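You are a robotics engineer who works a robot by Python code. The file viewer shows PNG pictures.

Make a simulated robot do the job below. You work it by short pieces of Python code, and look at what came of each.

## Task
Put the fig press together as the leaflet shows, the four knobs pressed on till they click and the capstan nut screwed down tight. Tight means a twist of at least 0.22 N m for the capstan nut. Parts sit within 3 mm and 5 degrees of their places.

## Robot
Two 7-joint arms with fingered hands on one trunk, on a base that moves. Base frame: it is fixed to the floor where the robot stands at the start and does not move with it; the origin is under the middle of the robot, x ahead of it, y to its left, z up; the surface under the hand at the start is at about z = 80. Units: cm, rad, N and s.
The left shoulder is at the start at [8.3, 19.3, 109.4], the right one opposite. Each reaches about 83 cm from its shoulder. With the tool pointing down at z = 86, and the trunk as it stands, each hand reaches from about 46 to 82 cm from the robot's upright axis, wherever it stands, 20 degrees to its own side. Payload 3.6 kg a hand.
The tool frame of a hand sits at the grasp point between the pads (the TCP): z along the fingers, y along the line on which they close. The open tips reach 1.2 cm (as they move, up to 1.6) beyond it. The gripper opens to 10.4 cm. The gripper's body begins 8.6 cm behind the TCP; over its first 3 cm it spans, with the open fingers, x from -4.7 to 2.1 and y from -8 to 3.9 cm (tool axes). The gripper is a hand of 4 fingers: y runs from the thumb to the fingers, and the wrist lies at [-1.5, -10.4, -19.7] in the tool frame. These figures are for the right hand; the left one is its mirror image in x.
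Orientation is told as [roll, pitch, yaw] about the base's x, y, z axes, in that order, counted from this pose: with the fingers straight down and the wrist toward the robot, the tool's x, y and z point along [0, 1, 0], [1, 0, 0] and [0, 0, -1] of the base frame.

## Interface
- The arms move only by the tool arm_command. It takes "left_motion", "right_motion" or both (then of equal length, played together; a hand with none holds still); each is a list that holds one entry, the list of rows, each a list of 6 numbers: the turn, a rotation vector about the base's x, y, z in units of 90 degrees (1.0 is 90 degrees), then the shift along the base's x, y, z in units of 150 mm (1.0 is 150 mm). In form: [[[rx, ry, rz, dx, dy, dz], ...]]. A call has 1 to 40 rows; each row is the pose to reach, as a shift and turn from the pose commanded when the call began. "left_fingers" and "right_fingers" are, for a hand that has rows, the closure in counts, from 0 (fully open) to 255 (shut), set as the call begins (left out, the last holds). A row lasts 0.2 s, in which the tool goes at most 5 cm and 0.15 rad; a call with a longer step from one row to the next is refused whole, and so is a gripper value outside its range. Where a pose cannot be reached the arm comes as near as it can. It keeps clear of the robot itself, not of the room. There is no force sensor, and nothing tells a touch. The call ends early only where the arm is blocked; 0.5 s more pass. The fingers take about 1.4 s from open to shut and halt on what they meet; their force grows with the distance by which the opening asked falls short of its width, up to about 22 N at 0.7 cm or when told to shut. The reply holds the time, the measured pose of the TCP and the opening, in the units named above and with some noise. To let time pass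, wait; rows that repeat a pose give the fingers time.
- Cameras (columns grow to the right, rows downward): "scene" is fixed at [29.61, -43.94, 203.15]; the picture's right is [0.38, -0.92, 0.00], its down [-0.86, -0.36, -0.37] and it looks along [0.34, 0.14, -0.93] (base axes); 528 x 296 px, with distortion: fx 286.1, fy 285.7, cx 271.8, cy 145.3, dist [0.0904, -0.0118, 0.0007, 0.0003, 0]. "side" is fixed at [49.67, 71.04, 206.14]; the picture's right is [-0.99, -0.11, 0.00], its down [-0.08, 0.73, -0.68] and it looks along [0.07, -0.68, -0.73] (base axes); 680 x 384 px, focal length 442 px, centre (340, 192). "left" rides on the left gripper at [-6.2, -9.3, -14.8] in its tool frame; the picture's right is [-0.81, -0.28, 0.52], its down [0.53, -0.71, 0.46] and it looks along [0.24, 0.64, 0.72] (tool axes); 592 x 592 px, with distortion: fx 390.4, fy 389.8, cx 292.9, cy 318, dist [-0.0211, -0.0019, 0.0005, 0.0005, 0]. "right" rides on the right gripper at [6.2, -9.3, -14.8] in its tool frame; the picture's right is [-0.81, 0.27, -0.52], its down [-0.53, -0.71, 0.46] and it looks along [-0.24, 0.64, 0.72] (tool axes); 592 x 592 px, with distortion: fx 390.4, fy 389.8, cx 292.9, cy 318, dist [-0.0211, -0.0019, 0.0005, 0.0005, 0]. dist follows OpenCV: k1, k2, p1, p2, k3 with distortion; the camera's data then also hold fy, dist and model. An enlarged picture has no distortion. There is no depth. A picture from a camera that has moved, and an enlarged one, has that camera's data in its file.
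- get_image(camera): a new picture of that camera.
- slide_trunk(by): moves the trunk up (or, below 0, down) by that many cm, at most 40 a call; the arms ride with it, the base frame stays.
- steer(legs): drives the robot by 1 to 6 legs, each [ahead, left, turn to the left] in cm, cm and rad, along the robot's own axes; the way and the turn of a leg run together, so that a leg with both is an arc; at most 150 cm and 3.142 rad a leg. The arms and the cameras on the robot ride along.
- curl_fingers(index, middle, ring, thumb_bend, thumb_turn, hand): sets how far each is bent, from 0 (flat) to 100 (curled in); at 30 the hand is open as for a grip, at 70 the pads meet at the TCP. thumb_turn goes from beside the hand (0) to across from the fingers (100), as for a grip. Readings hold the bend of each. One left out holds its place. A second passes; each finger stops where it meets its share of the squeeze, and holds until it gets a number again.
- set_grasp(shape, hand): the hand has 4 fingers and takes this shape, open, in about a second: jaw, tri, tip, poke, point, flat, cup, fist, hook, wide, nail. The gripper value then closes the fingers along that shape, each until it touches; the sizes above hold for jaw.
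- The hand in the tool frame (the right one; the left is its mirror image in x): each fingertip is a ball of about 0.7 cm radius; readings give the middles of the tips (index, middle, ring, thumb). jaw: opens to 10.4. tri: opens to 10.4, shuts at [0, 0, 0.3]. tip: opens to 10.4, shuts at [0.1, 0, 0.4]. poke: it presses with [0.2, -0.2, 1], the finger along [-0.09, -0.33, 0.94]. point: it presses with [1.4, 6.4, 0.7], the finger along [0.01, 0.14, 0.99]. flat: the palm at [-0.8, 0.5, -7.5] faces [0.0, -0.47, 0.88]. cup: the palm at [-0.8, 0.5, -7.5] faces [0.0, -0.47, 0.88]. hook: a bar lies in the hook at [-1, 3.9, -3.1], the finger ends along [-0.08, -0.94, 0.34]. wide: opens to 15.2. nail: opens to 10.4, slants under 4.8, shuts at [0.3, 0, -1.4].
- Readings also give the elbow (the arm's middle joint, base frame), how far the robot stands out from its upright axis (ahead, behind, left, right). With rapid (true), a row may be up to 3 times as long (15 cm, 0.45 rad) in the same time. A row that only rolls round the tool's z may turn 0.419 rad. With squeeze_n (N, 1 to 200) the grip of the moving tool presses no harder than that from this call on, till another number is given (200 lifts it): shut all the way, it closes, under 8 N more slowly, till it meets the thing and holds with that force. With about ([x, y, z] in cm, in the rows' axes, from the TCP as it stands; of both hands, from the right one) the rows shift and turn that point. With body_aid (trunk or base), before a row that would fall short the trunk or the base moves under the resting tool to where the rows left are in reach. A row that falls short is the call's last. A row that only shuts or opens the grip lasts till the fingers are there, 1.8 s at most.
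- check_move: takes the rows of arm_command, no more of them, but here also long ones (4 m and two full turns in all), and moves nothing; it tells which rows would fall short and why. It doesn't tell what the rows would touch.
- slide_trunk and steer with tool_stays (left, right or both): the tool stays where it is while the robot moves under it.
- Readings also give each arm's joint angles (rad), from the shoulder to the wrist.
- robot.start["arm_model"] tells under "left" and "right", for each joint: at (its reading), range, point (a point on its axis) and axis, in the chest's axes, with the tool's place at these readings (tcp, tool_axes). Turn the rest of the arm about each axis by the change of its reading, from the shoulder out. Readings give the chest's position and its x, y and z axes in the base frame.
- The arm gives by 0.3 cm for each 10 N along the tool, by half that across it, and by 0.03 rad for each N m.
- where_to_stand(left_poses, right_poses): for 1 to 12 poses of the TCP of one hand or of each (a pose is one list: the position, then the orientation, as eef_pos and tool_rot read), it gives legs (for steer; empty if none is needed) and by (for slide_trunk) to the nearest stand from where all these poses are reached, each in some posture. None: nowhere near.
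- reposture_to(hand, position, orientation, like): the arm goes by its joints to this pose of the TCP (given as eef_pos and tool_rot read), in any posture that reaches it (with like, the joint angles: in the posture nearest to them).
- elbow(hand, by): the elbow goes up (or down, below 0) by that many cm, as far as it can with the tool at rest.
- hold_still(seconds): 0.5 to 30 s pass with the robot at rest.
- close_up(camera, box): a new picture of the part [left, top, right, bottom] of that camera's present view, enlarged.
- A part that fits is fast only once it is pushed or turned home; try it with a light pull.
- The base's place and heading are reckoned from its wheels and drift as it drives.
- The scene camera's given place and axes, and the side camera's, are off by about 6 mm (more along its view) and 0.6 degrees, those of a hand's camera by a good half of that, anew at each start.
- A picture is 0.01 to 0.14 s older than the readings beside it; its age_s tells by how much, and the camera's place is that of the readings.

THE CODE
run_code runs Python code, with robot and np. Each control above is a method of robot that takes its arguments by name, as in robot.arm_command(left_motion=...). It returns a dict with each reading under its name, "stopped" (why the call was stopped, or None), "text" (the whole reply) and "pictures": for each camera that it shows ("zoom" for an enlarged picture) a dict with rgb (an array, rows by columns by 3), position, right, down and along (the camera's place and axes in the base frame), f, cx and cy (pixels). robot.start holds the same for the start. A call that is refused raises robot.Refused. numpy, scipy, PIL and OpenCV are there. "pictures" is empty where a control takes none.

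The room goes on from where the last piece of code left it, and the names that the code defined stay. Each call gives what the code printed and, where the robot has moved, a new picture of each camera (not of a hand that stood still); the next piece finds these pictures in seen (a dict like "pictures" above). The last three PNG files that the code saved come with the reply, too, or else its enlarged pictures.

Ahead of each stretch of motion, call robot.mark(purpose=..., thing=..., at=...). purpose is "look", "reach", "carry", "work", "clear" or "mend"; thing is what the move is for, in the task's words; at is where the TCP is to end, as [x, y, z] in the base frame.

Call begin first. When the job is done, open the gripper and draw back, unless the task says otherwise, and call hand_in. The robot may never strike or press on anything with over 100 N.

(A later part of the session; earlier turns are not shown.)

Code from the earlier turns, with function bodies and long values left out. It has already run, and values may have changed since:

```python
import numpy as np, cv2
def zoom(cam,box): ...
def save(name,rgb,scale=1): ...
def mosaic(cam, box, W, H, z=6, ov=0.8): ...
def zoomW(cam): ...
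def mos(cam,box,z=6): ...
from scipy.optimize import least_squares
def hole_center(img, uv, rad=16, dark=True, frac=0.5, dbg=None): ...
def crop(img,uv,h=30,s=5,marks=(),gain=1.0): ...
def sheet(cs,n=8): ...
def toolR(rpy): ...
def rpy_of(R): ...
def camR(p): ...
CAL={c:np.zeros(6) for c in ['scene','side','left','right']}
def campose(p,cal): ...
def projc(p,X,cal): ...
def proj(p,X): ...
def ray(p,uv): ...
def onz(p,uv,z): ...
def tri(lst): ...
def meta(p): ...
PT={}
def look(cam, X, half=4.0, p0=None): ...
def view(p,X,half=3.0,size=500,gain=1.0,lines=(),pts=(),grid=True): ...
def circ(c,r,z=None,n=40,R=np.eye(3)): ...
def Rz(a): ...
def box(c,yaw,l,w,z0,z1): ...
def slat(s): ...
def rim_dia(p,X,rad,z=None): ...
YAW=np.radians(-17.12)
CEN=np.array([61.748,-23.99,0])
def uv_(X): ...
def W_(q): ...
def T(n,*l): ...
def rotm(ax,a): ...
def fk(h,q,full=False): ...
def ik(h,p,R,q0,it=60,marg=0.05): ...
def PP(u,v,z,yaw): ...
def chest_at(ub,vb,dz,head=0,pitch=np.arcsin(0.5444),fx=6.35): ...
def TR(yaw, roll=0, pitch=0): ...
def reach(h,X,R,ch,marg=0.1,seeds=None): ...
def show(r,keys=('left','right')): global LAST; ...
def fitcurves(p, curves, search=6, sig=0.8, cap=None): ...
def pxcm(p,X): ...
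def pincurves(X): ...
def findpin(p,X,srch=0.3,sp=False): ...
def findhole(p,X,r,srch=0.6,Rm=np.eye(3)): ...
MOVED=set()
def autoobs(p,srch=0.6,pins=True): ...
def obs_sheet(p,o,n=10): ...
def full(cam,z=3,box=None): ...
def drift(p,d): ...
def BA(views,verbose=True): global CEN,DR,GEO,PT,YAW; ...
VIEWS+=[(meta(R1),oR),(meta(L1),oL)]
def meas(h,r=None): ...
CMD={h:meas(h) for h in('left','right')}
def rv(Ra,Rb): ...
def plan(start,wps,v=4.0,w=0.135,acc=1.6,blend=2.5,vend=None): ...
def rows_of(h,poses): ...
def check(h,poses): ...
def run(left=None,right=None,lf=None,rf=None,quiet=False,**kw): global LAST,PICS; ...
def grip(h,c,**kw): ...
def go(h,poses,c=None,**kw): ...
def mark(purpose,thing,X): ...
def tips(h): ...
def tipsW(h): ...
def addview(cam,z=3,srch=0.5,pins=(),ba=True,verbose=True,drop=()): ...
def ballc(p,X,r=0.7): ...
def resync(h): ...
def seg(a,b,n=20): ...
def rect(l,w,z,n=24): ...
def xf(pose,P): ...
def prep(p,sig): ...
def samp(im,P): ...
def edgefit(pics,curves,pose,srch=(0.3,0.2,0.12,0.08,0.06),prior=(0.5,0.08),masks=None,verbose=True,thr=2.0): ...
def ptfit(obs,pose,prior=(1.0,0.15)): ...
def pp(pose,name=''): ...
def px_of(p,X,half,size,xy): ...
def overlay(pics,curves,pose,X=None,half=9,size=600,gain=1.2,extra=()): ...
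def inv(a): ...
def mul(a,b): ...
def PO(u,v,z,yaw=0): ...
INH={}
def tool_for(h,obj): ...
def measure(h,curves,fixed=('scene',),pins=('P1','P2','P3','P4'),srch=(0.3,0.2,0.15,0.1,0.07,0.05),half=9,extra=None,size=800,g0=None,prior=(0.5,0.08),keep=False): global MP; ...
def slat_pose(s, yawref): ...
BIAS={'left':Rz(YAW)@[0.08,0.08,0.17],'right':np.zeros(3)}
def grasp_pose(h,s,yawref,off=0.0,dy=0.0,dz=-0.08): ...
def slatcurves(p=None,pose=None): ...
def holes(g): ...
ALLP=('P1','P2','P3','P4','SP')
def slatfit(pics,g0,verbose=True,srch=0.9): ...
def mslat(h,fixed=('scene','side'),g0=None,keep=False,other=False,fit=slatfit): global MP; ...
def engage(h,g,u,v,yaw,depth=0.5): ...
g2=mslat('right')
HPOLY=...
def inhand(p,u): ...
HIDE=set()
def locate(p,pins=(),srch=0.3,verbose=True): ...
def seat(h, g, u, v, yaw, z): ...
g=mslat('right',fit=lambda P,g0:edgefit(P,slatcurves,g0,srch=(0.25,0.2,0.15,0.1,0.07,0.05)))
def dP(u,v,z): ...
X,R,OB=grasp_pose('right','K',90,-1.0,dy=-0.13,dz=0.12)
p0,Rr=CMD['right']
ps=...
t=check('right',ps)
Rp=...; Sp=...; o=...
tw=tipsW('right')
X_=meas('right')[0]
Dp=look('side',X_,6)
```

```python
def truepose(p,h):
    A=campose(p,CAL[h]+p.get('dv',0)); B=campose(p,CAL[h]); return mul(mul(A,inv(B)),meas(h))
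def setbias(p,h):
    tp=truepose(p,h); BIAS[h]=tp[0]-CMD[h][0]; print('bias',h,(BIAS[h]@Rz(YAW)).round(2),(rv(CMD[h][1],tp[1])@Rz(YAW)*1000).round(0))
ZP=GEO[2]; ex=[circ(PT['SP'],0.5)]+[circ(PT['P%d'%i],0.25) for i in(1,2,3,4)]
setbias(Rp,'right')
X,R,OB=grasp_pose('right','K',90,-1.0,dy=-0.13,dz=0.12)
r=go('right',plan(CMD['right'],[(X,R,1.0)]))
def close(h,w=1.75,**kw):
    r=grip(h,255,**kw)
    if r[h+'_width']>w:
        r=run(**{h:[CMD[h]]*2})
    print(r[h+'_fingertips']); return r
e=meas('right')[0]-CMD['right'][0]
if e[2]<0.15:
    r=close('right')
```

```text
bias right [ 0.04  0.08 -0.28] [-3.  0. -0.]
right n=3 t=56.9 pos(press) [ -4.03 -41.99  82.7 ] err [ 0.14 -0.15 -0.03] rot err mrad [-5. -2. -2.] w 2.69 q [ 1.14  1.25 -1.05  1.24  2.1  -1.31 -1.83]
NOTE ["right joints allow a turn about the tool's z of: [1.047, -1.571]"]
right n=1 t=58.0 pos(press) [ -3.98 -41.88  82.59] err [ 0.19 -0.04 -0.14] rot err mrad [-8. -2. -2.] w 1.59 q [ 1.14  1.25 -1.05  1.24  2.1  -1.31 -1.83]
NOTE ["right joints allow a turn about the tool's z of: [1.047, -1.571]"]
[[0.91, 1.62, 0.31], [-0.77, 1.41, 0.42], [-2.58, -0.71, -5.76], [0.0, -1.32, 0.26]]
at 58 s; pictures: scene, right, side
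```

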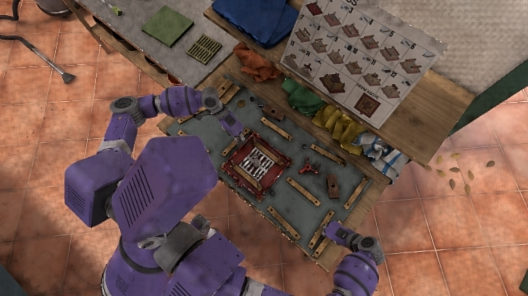

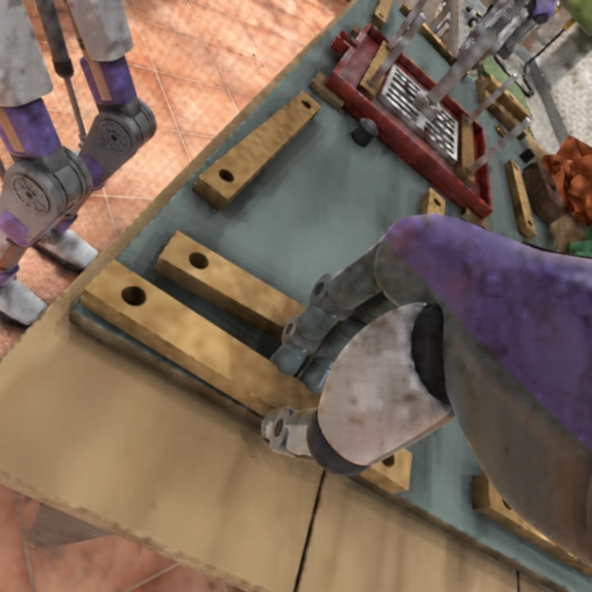

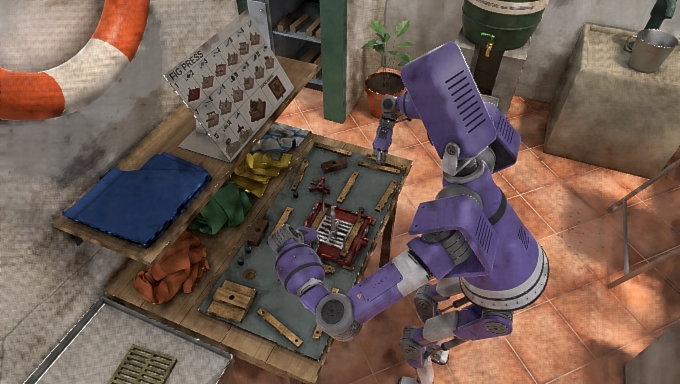

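```python
MOVED.add('K')
g=mslat('right',g0=OB)
setbias(MP[0],'right'); print(mul(inv(truepose(MP[0],'right')),g)[0])
```

```text
landmarks {'E1': 0.1, 'G0': 0.4, 'I0': 0.4, 'I1': 0.3, 'J1': 0.5, 'plate': 0.3, 'blk1': 0.2, 'P1': 6.4, 'P2': 0.1, 'P4': 0.4} dv [-0.08 -0.09  0.03] [0.6 0.8 1.6]
holes seen [('right', 7), ('scene', 7), ('side', 7), ('side', -7)]
res [ 0.1 -0.1  0.1  0.2  0.   0.1 -0.1 -0. ]
inliers ['right 89/133', 'scene 87/133', 'side 135/183'] sd [0.005 0.004 0.005] [0.27 0.1  0.04]
 pos [ -5.136 -41.808  82.359] yaw 88.23 up-axis lean deg (u,v) [0.01 2.  ]
hole mouths [[-12.13, -41.63, 81.15], [1.86, -42.07, 81.17]]
bias right [ 0.09  0.03 -0.16] [-7. -1. -3.]
[ 1.056 -0.002  0.215]
at 58 s; pictures: a.png
```

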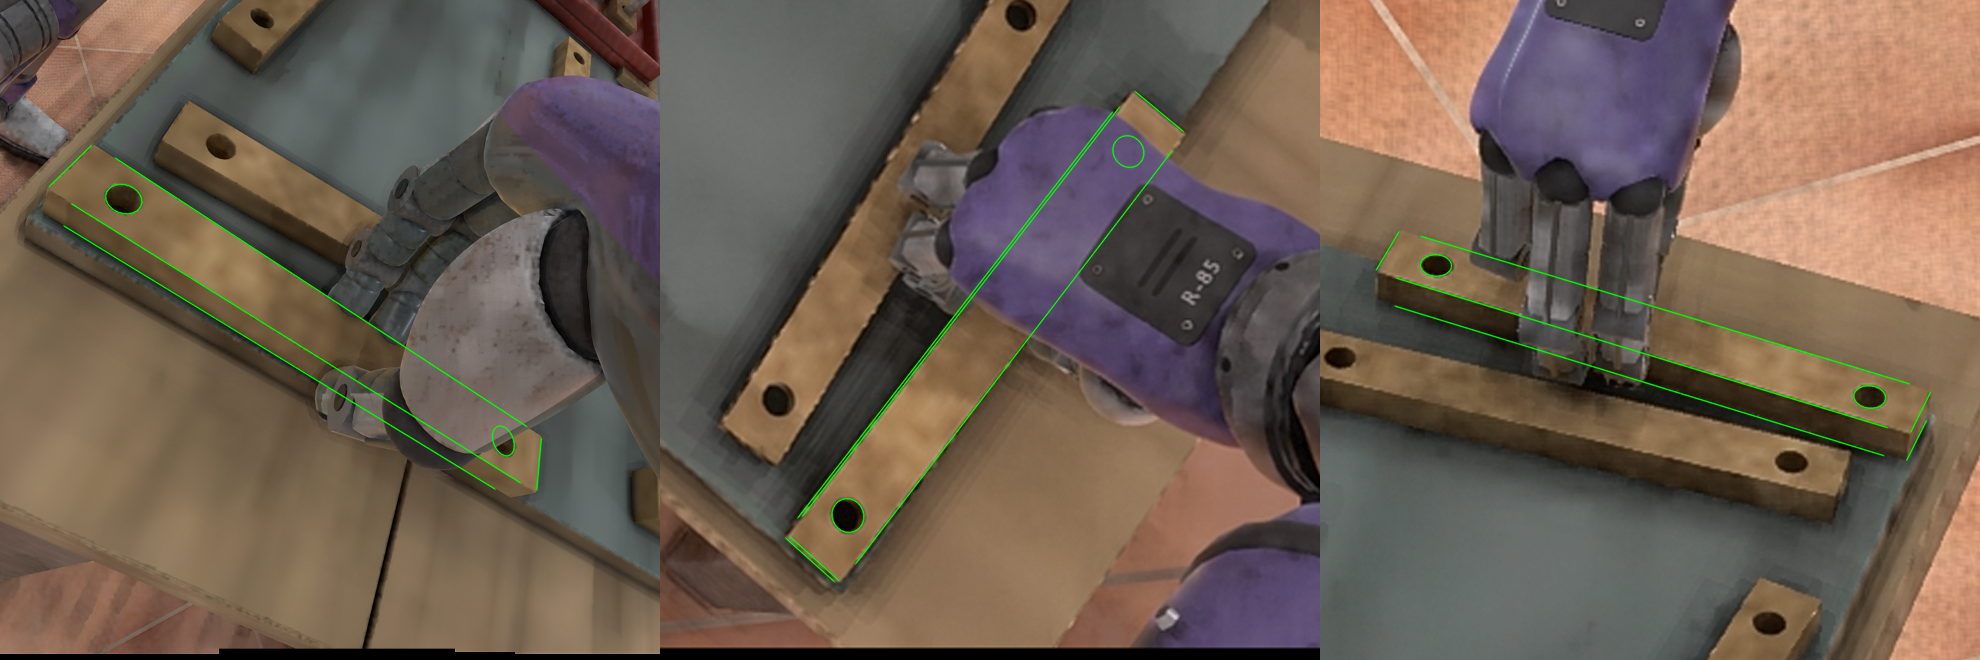

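```python
def carry(h,g,slot,via=(),lift=None,hz=0.8,zseat=85):
    u,v,yaw=slot
    if g is not None: INH[h]=mul(inv(CMD[h]),g)
    t1=tool_for(h,PO(u,v,ZP+1.2+hz,yaw)); p0,R=CMD[h]; zt=t1[0][2]+0.7
    w=[lift or (np.r_[p0[:2],zt],R,None,7)]+list(via)+[(t1[0]+[0,0,0.7],t1[1],None,2),t1]
    ps=plan(CMD[h],w,v=3.7)
    print(' '.join(str(uv_(mul(x,INH[h])[0]).round(1).tolist()) for x in ps))
    t=check(h,ps)
    if not t.startswith('every'): print(t); return None
    mark('carry','slat',tool_for(h,PO(u,v,zseat,yaw))[0])
    r=go(h,ps); print(r[h+'_fingertips']); return r
HIDE={'P2','P4'}
r=carry('right',g,(0,-7,90),zseat=84.5)
g2=mslat('right',keep=True)
```

```text
[-5.1, -41.8, 83.6] [-5.1, -41.8, 86.4] [-5.0, -41.2, 89.9] [-4.7, -38.8, 92.4] [-4.2, -35.3, 93.1] [-3.6, -31.7, 93.1] [-3.1, -28.2, 93.1] [-2.6, -24.6, 93.1] [-2.1, -21.0, 93.1] [-1.5, -17.5, 93.1] [-1.0, -13.9, 93.1] [-0.5, -10.3, 93.1] [-0.1, -7.7, 93.1] [0.0, -7.0, 92.4]
right n=14 t=61.2 pos(press) [ 0.93 -7.03 92.76] err [-0.04 -0.01 -0.05] rot err mrad [-5. -0. -5.] w 1.44 q [ 1.45  0.78 -1.14  1.79  1.65 -1.16 -0.75]
NOTE ["right joints allow a turn about the tool's z of: [3.142, -2.618]"]
[[0.97, 1.45, 0.33], [-0.83, 1.51, 0.36], [-2.5, -0.43, -6.65], [0.0, -1.32, 0.26]]
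landmarks {'A1': 0.4, 'B0': 0.5, 'B1': 0.3, 'C1': 0.2, 'E1': 0.3, 'P3': 0.9} dv [-0.17 -0.08  0.03] [0.5 1.  1. ]
holes seen [('right', 7), ('scene', 7), ('side', 7), ('side', -7)]
res [-0.6 -0.4  0.9 -0.2 -0.8  0.2 -0.  -0. ]
inliers ['right 92/150', 'scene 89/166', 'side 118/178'] sd [0.005 0.003 0.005] [0.25 0.09 0.03]
 pos [-0.143 -6.948 92.48 ] yaw 88.82 up-axis lean deg (u,v) [-0.06 -0.92]
hole mouths [[-7.14, -6.79, 91.28], [6.86, -7.07, 91.28]]
at 61 s; pictures: scene, right, side, a.png
```

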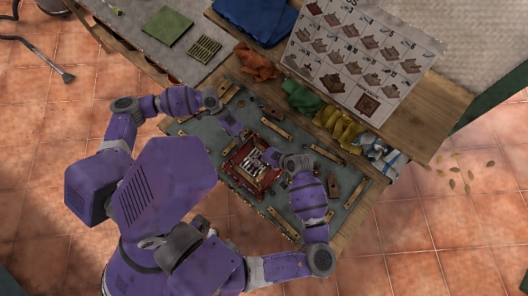

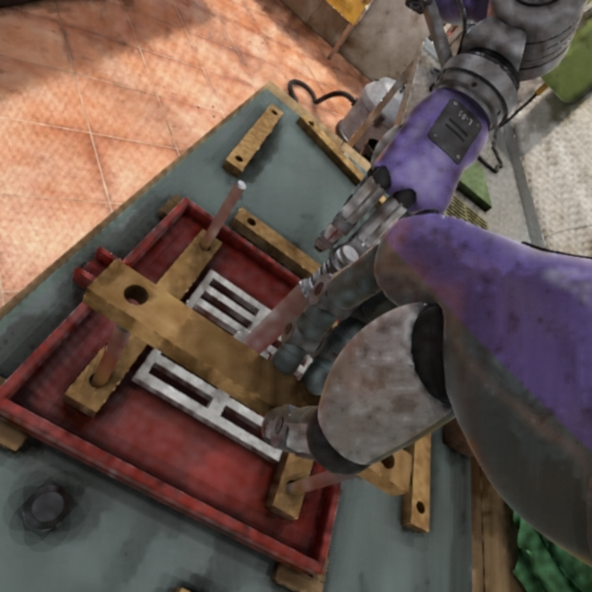

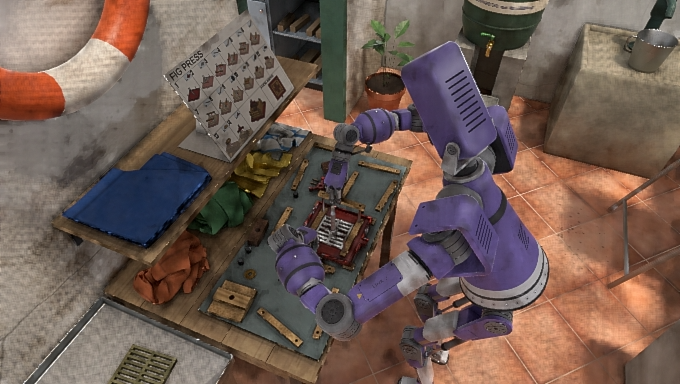

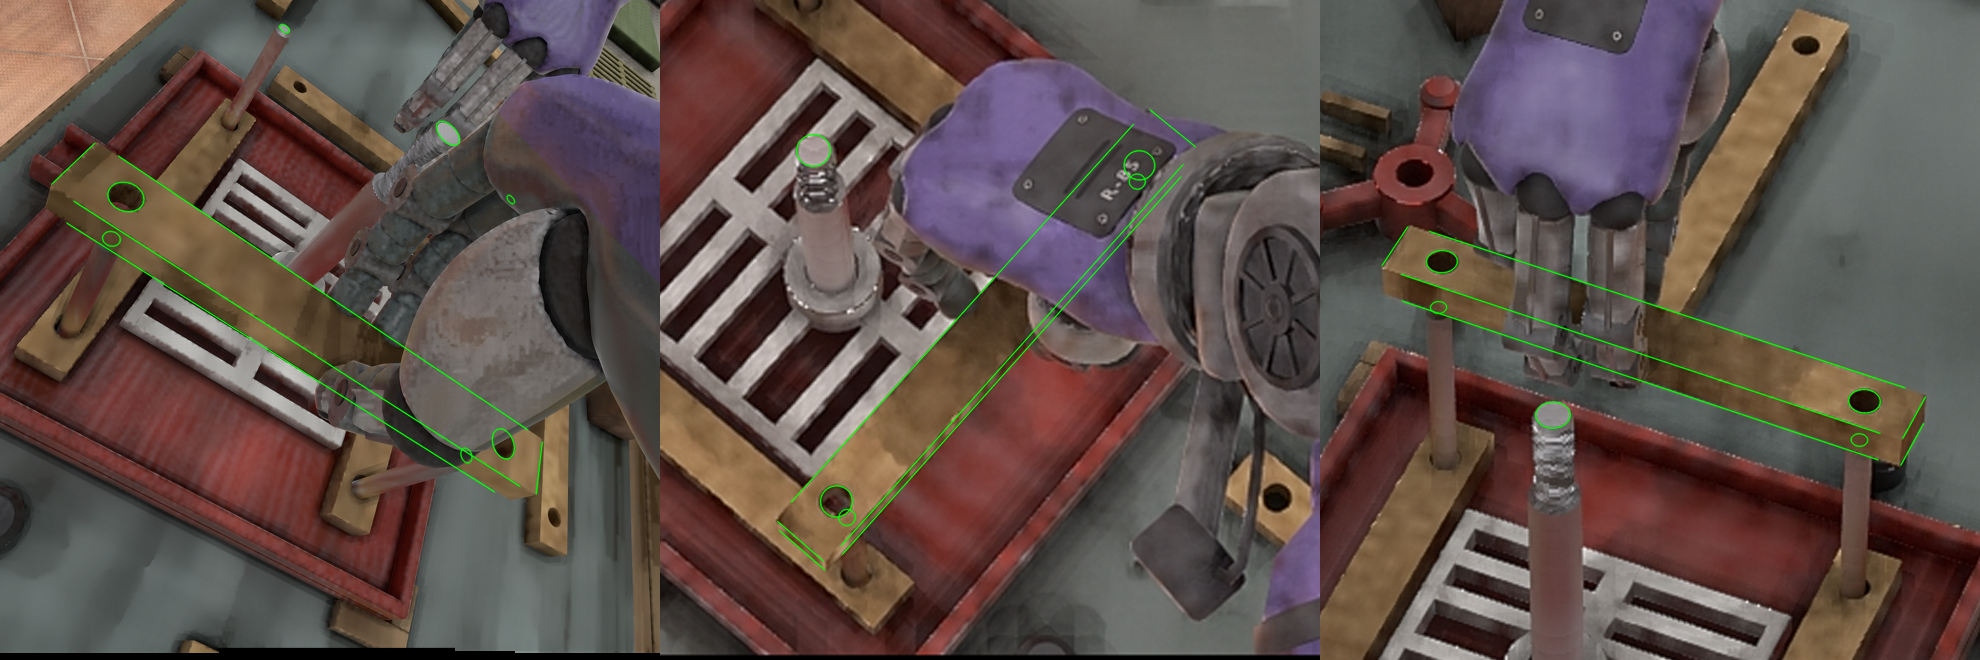

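```python
def efit(P,g0): return edgefit(P,slatcurves,g0,srch=(0.25,0.2,0.15,0.1,0.07,0.05))
def insert(h,g,slot,zseat,c=180):
    u,v,yaw=slot
    engage(h,g,u,v,yaw,depth=0.55)
    g=mslat(h)
    H=holes(g); T_=holes(PO(u,v,0,yaw)); e=np.linalg.norm((H-T_)[:,:2],axis=1)
    if H[:,2].max()>ZP-0.25 or e.max()>0.2: print('NOT ENGAGED',e); return g,False
    seat(h,g,u,v,yaw,zseat)
    g=mslat(h,fit=efit)
    if abs(g[0][2]-zseat)>0.3: print('NOT DOWN'); return g,False
    mark('clear','slat',CMD[h][0]+[0,0,ZP+2.6-zseat])
    grip(h,c); return g,True
g2,ok=insert('right',g2,(0,-7,90),84.55); print(ok)
```

```text
right n=4 t=62.3 pos(press) [ 1.14 -7.03 91.26] err [ 0.03  0.01 -0.15] rot err mrad [-1. -2. -4.] w 1.44 q [ 1.44  0.76 -1.16  1.76  1.64 -1.16 -0.79]
NOTE ["right joints allow a turn about the tool's z of: [2.094, -2.618]"]
landmarks {'A1': 0.4, 'B0': 0.3, 'B1': 0.2, 'C1': 0.1, 'E1': 0.0, 'P3': 0.7, 'SP': 0.7} dv [-0.27 -0.08  0.01] [ 1.4  2.2 -0.2]
holes seen [('right', 7), ('scene', 7), ('side', 7), ('side', -7)]
res [-0.   0.1 -0.1 -0.2  0.2 -0.  -0.  -0. ]
inliers ['right 82/144', 'scene 125/172', 'side 142/180'] sd [0.004 0.003 0.005] [0.27 0.09 0.03]
 pos [ 0.022 -7.    90.987] yaw 90.13 up-axis lean deg (u,v) [-0.06 -0.34]
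hole mouths [[-6.98, -7.01, 89.78], [7.02, -6.98, 89.79]]
right n=5 t=63.7 pos(press) [ 1.1  -6.96 84.9 ] err [ 0.01  0.08 -0.07] rot err mrad [-2. -6. -2.] w 1.43 q [ 1.33  0.72 -1.19  1.66  1.58 -1.08 -0.89]
NOTE ["right joints allow a turn about the tool's z of: [2.269, -2.443]"]
landmarks {'A1': 0.2, 'B0': 1.0, 'B1': 1.0, 'C1': 5.0, 'plate': 6.5, 'P3': 11.3, 'SP': 0.6} dv [ 0.01  0.03 -0.66] [-3.6 -2.8 -7.1]
inliers ['right 70/130', 'scene 64/171', 'side 121/171'] sd [0.006 0.004 0.006] [0.29 0.1  0.04]
 pos [ 0.042 -7.025 84.441] yaw 90.21 up-axis lean deg (u,v) [-0.36  1.42]
hole mouths [[-6.95, -7.08, 83.2], [7.05, -7.03, 83.29]]
right n=1 t=65.2 pos(press) [ 1.09 -6.97 84.86] err [-0.    0.07 -0.11] rot err mrad [-2. -6. -2.] w 3.02 q [ 1.33  0.72 -1.19  1.66  1.58 -1.08 -0.89]
NOTE ["right joints allow a turn about the tool's z of: [2.269, -2.443]"]
True
at 65 s; pictures: scene, right, side, a.png
```

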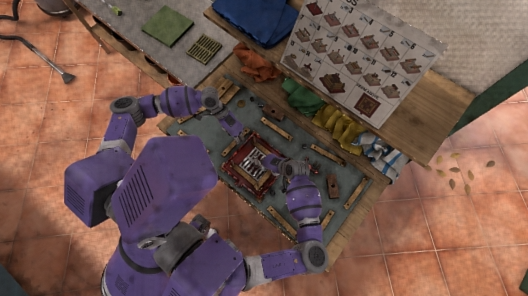

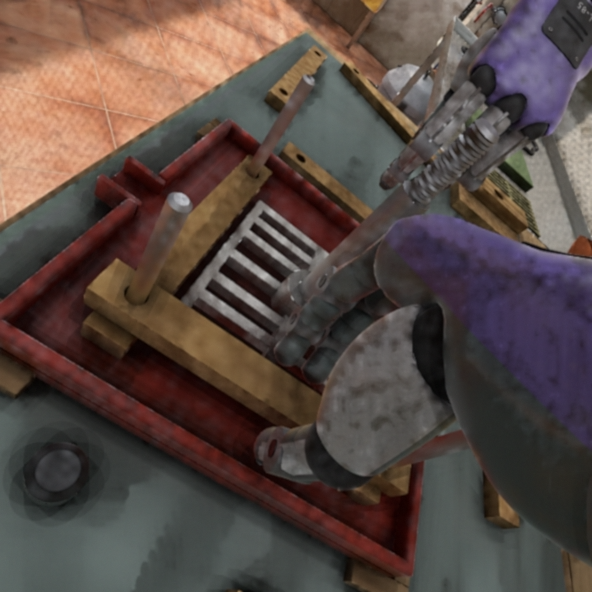

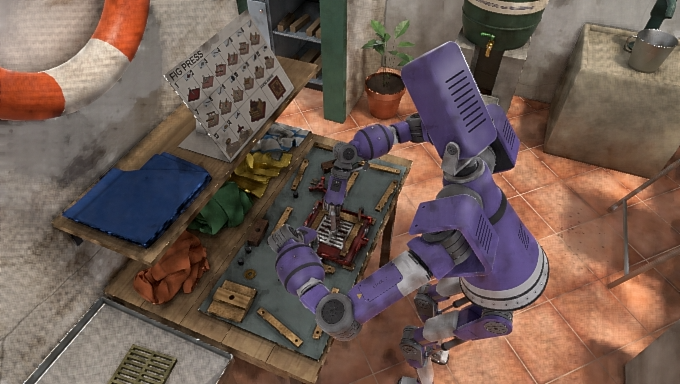

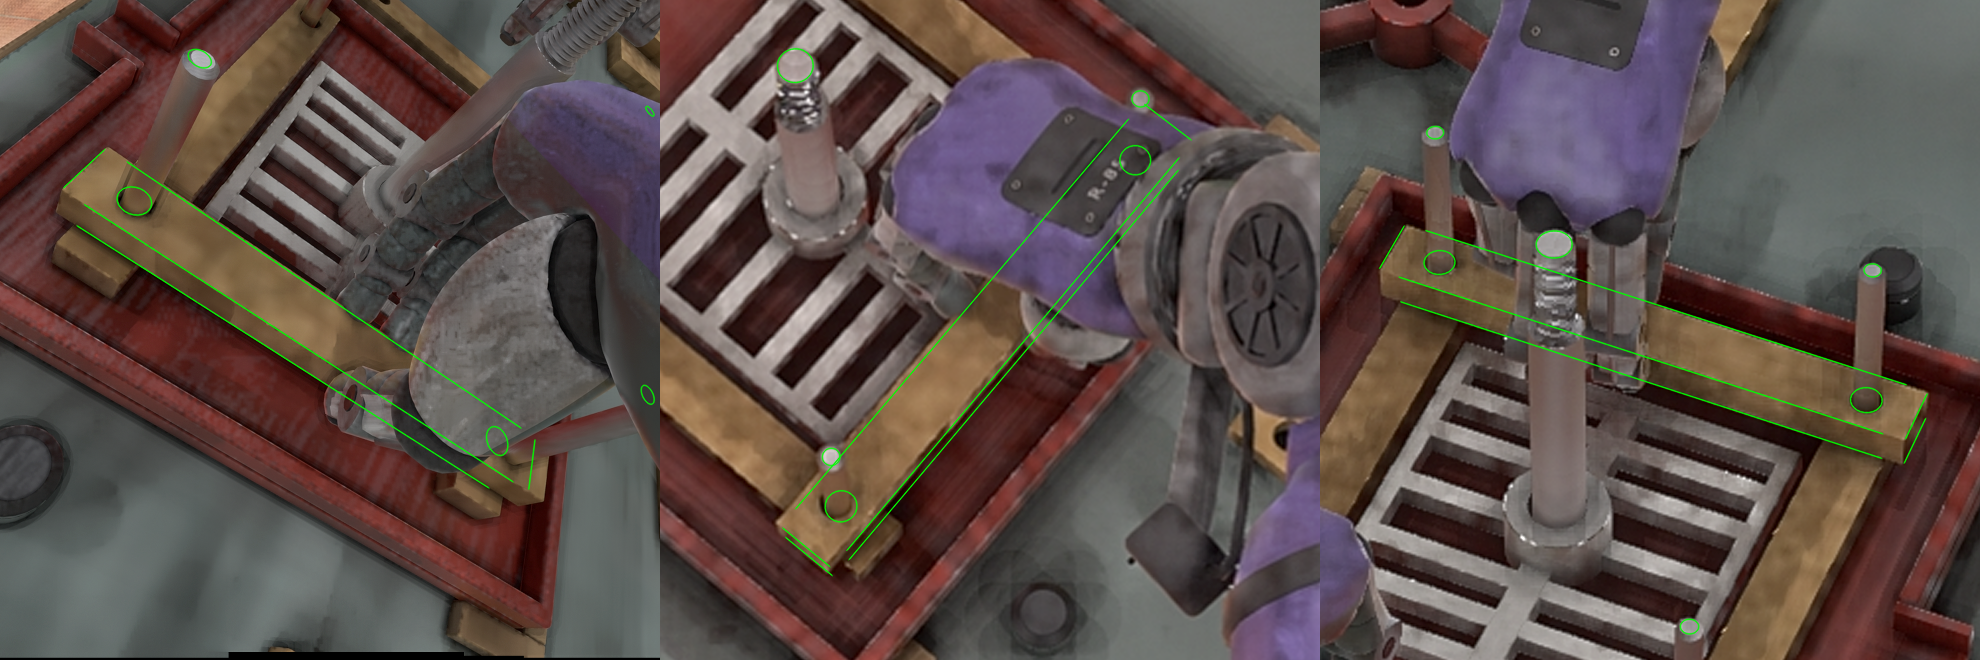

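```python
def locate(p,pins=(),srch=0.3,verbose=True):
    o={k:u for k,u in autoobs(p,srch).items() if not inhand(p,u)}
    C=campose(p,CAL[p['cam']])[0]
    for k in pins:
        d=C-PT[k]
        if k in HIDE or inhand(p,proj(p,PT[k])) or (k=='SP' and d[2]/np.linalg.norm(d)<0.5): continue
        u=findpin(p,PT[k],0.3,sp=k=='SP')
        if u is not None: o[k]=u
    if not o: return o
    X=np.array([PT[k] for k in o]); U=np.array(list(o.values())); sg=0.8*p['f']/1171
    sd=np.r_[np.ones(3)*0.1,np.ones(3)*0.002]
    def solve(m):
        f=lambda x:np.r_[((projc(p,X[m],CAL[p['cam']]+x)-U[m])/sg).ravel(),x/sd]
        s=least_squares(f,np.zeros(6)); return s.x,2*s.cost+14*(~m).sum()
    m=np.ones(len(X),bool); x,c=solve(m)
    while m.sum()>1:
        tr=[]
        for i in np.where(m)[0]:
            m2=m.copy(); m2[i]=False; tr.append((solve(m2),m2))
        (x2,c2),m2=min(tr,key=lambda t:t[0][1])
        if c2>=c: break
        x,c,m=x2,c2,m2
    p['dv']=x; e=(projc(p,X,CAL[p['cam']]+x)-U)
    if verbose: print('landmarks',{k:float(np.linalg.norm(v).round(1)) for k,v in zip(o,e)},'dv',x[:3].round(2),(x[3:]*1000).round(1))
    return {k:o[k] for k,mm in zip(o,m) if mm}
SDV=(0.08,0.002); s=BA(VIEWS,False); print(GEO,CEN,np.degrees(YAW),CAL)
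ZP=GEO[2]; ex=[circ(PT['SP'],0.5)]+[circ(PT['P%d'%i],0.25) for i in(1,2,3,4)]; HIDE=set()
BIAS['right']=Rz(YAW)@[0.03,0.0,-0.03]
XI,RI,OBI=grasp_pose('right','I',0,-2.7,dz=0.1)
p0,Rr=CMD['right']
ps=plan(CMD['right'],[(p0+[0,0,8.0],Rr,3.0,1.6),(W_([-1,-18,92.3]),TR(50),None,5),(W_([-9,-27.5,86.0]),TR(10),None,3),(XI+[0,0,2.0],RI,None,1.0),(XI,RI,1.0)],v=3.8)
for p,R_ in ps: print(uv_(p).round(1),end=' ')
t=check('right',ps); print(t)
```

```text
[82.337 13.982 90.445] [ 61.935 -23.997   0.   ] -16.822804725873542 {'scene': array([-0.242, -0.003,  0.541, -0.007,  0.006, -0.008]), 'side': array([0.208, 0.069, 0.372, 0.002, 0.   , 0.002]), 'left': array([-0.057,  0.013, -0.347, -0.003,  0.003,  0.   ]), 'right': array([-0.049,  0.01 ,  0.497,  0.001, -0.004, -0.004])}
[ 1.1 -7.1 86.2] [ 1.1 -7.1 88.8] [ 1.1 -7.1 91.7] [ 0.8 -8.5 92.9] [  0.4 -10.4  92.8] [  0.1 -12.3  92.7] [ -0.3 -14.2  92.5] [ -0.7 -16.1  92.4] [ -1.4 -18.   91.9] [ -2.5 -19.8  91.1] [ -4.  -21.6  89.9] [ -5.5 -23.3  88.8] [ -7.  -25.1  87.6] [ -8.5 -26.7  86.4] [ -9.9 -27.4  85.5] [-11.2 -27.3  84.9] [-11.8 -27.2  84.3] [-11.9 -27.2  83.3] [-11.9 -27.2  82.5] every row is in reach
right fingertips at the last pose, as now bent (base frame): [[45.0, -46.5, 81.9], [44.3, -48.2, 81.9], [41.1, -48.6, 87.9], [40.4, -45.6, 82.1]]
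at 65 s; pictures: scene, side
```

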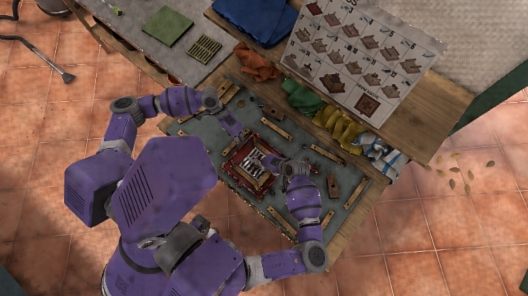

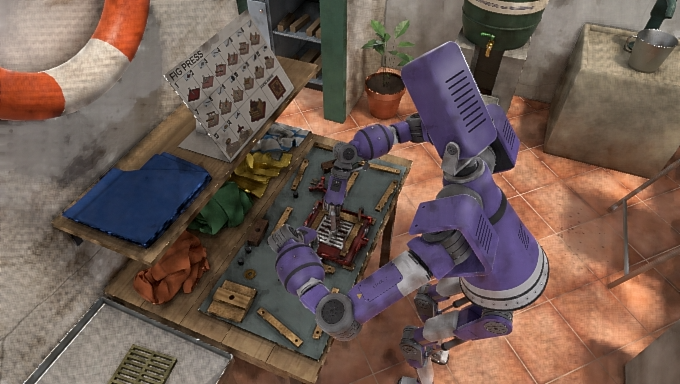

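```python
mark('reach','slat',XI)
r=go('right',ps,c=176)
Lp=full('left'); o=locate(Lp,ALLP); setbias(Lp,'left')
XC,RC,OBC=grasp_pose('left','C',-90,0,dy=-0.3,dz=0.08)
mark('reach','slat',XC)
r=go('left',plan(CMD['left'],[(XC,RC,1.5)]))
e=meas('left')[0]-CMD['left'][0]
if e[2]<0.4:
    r=close('left'); MOVED.add('C')
    g=mslat('left',g0=OBC); print(mul(inv(truepose(MP[0],'left')),g)[0])
```

```text
right n=19 t=69.5 pos(press) [-11.81 -27.16  82.44] err [ 0.13  0.01 -0.03] rot err mrad [-0. -0.  3.] w 2.94 q [ 0.75  1.45 -1.19  2.43  0.07 -1.03  1.56]
NOTE ["right joints allow a turn about the tool's z of: [1.571, -0.698]"]
landmarks {'C1': 0.1, 'E0': 0.1, 'F1': 0.1, 'G1': 0.5, 'I0': 0.1, 'I1': 0.5, 'J0': 0.2, 'L0': 0.5, 'nut': 0.2, 'P2': 0.2, 'P3': 0.1, 'P4': 0.1} dv [ 0.02 -0.03 -0.03] [ 0.1 -0.3 -1.1]
bias left [0.23 0.01 0.15] [-2.  7.  2.]
left n=4 t=70.8 pos(press) [ 1.98 14.92 82.81] err [0.13 0.24 0.54] rot err mrad [-14.   2.   0.] w 2.91 q [ 1.27  0.85 -1.15  1.58  1.7  -1.07 -1.1 ]
NOTE ["left joints allow a turn about the tool's z of: [2.443, -2.443]"]
at 71 s; pictures: scene, right, left, side, 742_zoom.png, 743_zoom.png, 744_zoom.png
```

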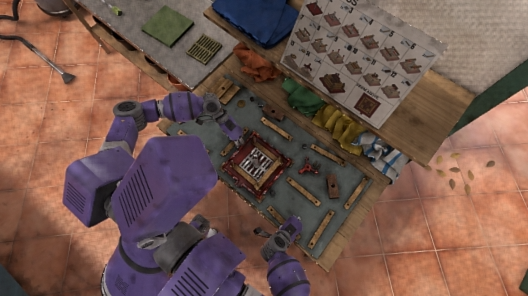

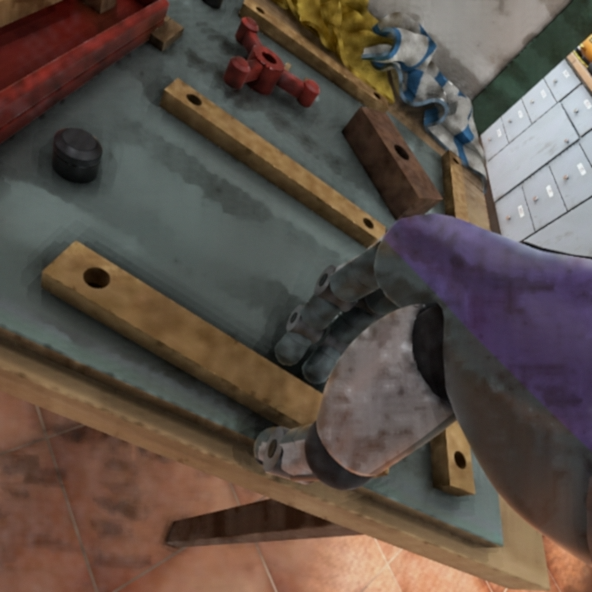

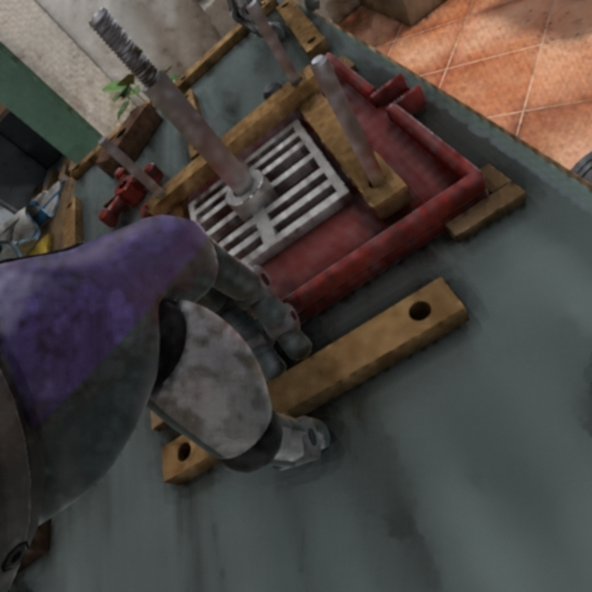

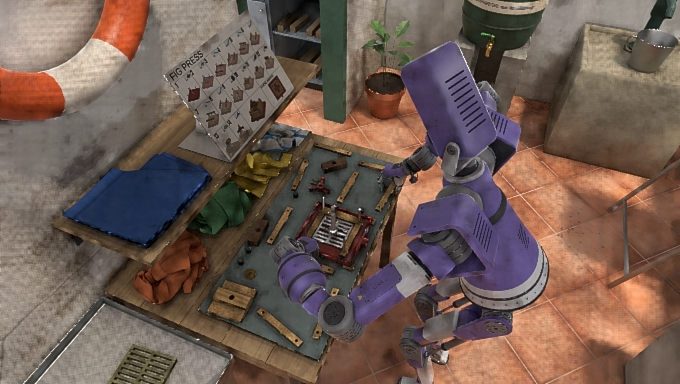

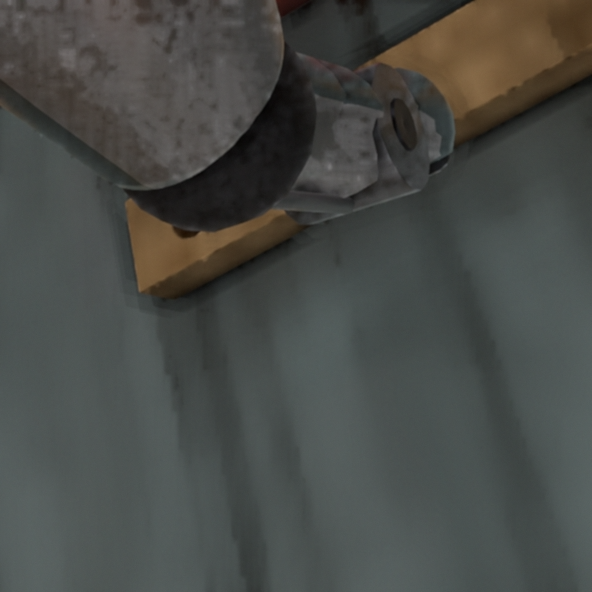

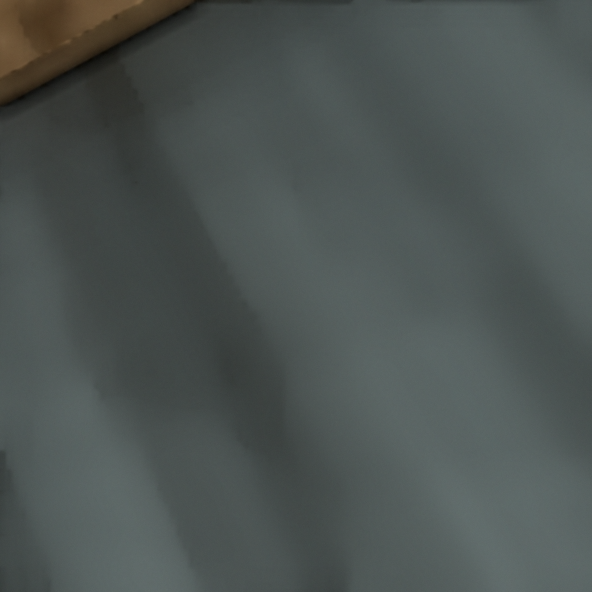

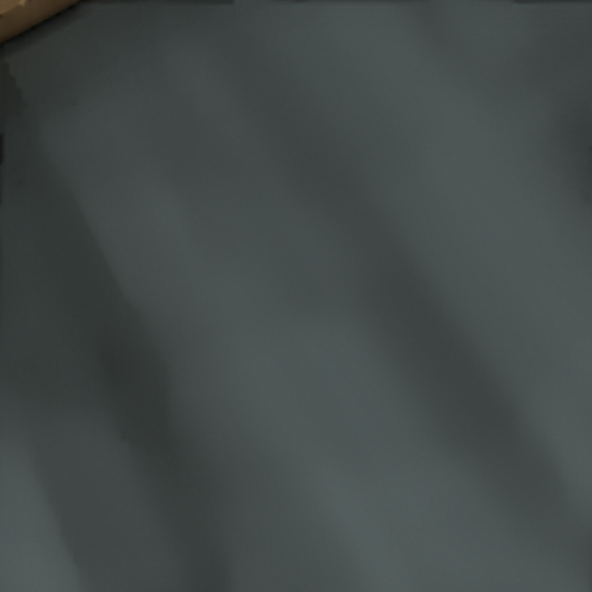

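```python
X_=meas('left')[0]; tw=tipsW('left')
Lp=full('left'); o=locate(Lp,ALLP); setbias(Lp,'left'); tp=truepose(Lp,'left'); tw=xf(tp,tips('left')); print(uv_(tw)); print(uv_(OBC[0]))
F_=tw[:2].mean(0)
zs=[look('left',F_,3),look('scene',F_,4),look('side',F_,4)]; zs[0]['dv']=Lp['dv']
rim=[np.array([W_([-10,10.75,83.15]),W_([10,10.75,83.15])])]
save('a.png',sheet([view(p,F_,3.5,650,1.7,lines=rim+[xf(OBC,c) for c in rect(2,17.2,0)],grid=False) for p in zs],3))
```

```text
landmarks {'C1': 22.9, 'F1': 0.4, 'I0': 0.4, 'I1': 0.5, 'nut': 0.1, 'P2': 0.3, 'P3': 0.1} dv [ 0.07 -0.   -0.1 ] [0.1 1.  1.2]
bias left [0.03 0.32 0.57] [-13.   2.  -1.]
[[ 0.971 12.667 82.499]
 [ 2.662 13.176 82.539]
 [ 4.396 15.871 88.351]
 [ 1.886 17.397 82.545]]
[ 2.078 14.385 82.334]
at 71 s; pictures: a.png
```

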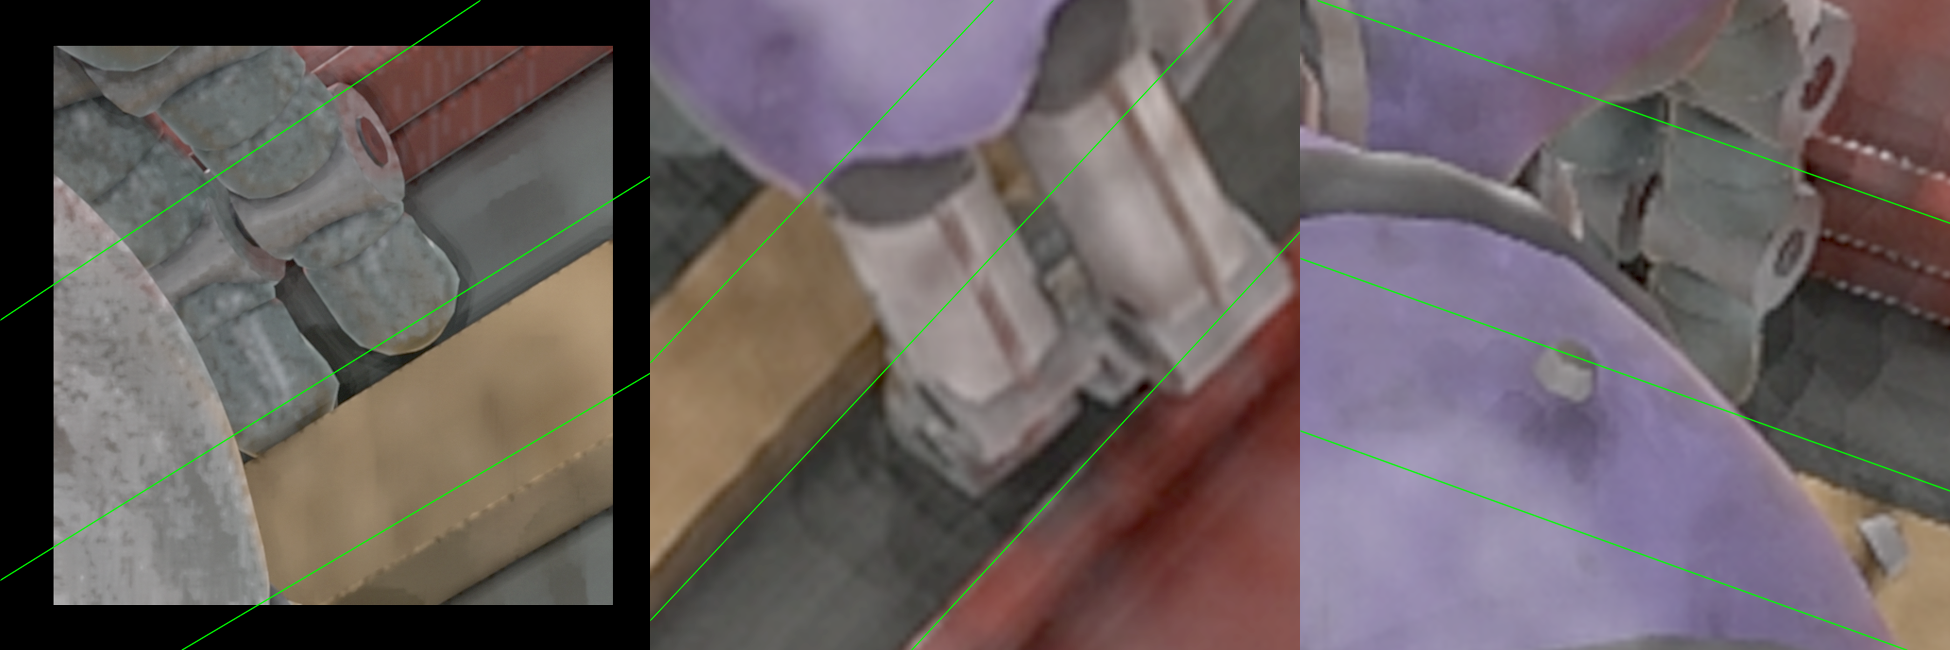

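```python
MOVED.add('C')
g=slatfit([Lp,look('scene',OBC[0],10),look('side',OBC[0],10)],(OBC[0]+dP(0,0.3,0),OBC[1])); pp(g)
mark('mend','slat',CMD['left'][0]+dP(0,0.65,0))
r=go('left',plan(CMD['left'],[(CMD['left'][0]+dP(0,0.65,0),RC,0.5)]),c=192); print(r['left_fingertips'])
e=meas('left')[0]-CMD['left'][0]
if e[2]<0.35:
    mark('reach','slat',CMD['left'][0])
    r=close('left')
    g=mslat('left',g0=(g[0]+dP(0,0.5,0),g[1])); print(mul(inv(truepose(MP[0],'left')),g)[0])
```

```text
holes seen [('left', 7), ('left', -7), ('scene', 7), ('scene', -7), ('side', -7)]
res [-0.3  0.5  0.5  0.1  1.3  0.1 -0.2  0.   0.4 -0.5]
inliers ['left 114/157', 'scene 126/173', 'side 70/112'] sd [0.004 0.004 0.006] [0.27 0.1  0.04]
 pos [ 2.08  14.788 82.343] yaw -90.15 up-axis lean deg (u,v) [ 0.1  -0.51]
left n=2 t=71.7 pos(press) [ 1.87 15.4  82.47] err [0.02 0.07 0.2 ] rot err mrad [-5.  4. -2.] w 2.33 q [ 1.27  0.86 -1.15  1.58  1.7  -1.07 -1.1 ]
NOTE ["left joints allow a turn about the tool's z of: [2.443, -2.443]"]
[[-0.91, 2.03, 0.33], [1.03, 2.03, 0.36], [2.5, -0.8, -5.53], [0.06, -1.98, 0.27]]
left n=1 t=73.0 pos(press) [ 1.94 15.42 82.5 ] err [0.08 0.09 0.23] rot err mrad [-3.  4. -2.] w 1.46 q [ 1.27  0.86 -1.15  1.57  1.7  -1.08 -1.1 ]
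NOTE ["left joints allow a turn about the tool's z of: [2.443, -2.443]"]
[[-0.93, 1.43, 0.45], [0.87, 1.52, 0.33], [2.47, -0.68, -6.23], [-0.08, -1.41, 0.27]]
landmarks {'F1': 0.3, 'I0': 0.7, 'blk2': 0.1, 'nut': 0.3, 'P2': 0.5, 'P3': 0.1} dv [-0.04  0.1  -0.12] [-1.6  0.1  0.9]
holes seen [('left', 7), ('left', -7), ('scene', 7), ('scene', -7), ('side', -7)]
res [-0.5  0.7  0.   0.3  0.8  1.  -0.9  0.4  0.7 -0.5]
inliers ['left 100/158', 'scene 115/170', 'side 76/115'] sd [0.004 0.005 0.007] [0.28 0.1  0.04]
 pos [ 2.068 15.328 82.398] yaw -89.72 up-axis lean deg (u,v) [ 0.51 -1.77]
hole mouths [[9.06, 15.4, 81.14], [-4.94, 15.33, 81.26]]
[0.061 0.249 0.159]
at 73 s; pictures: scene, left, side, a.png
```

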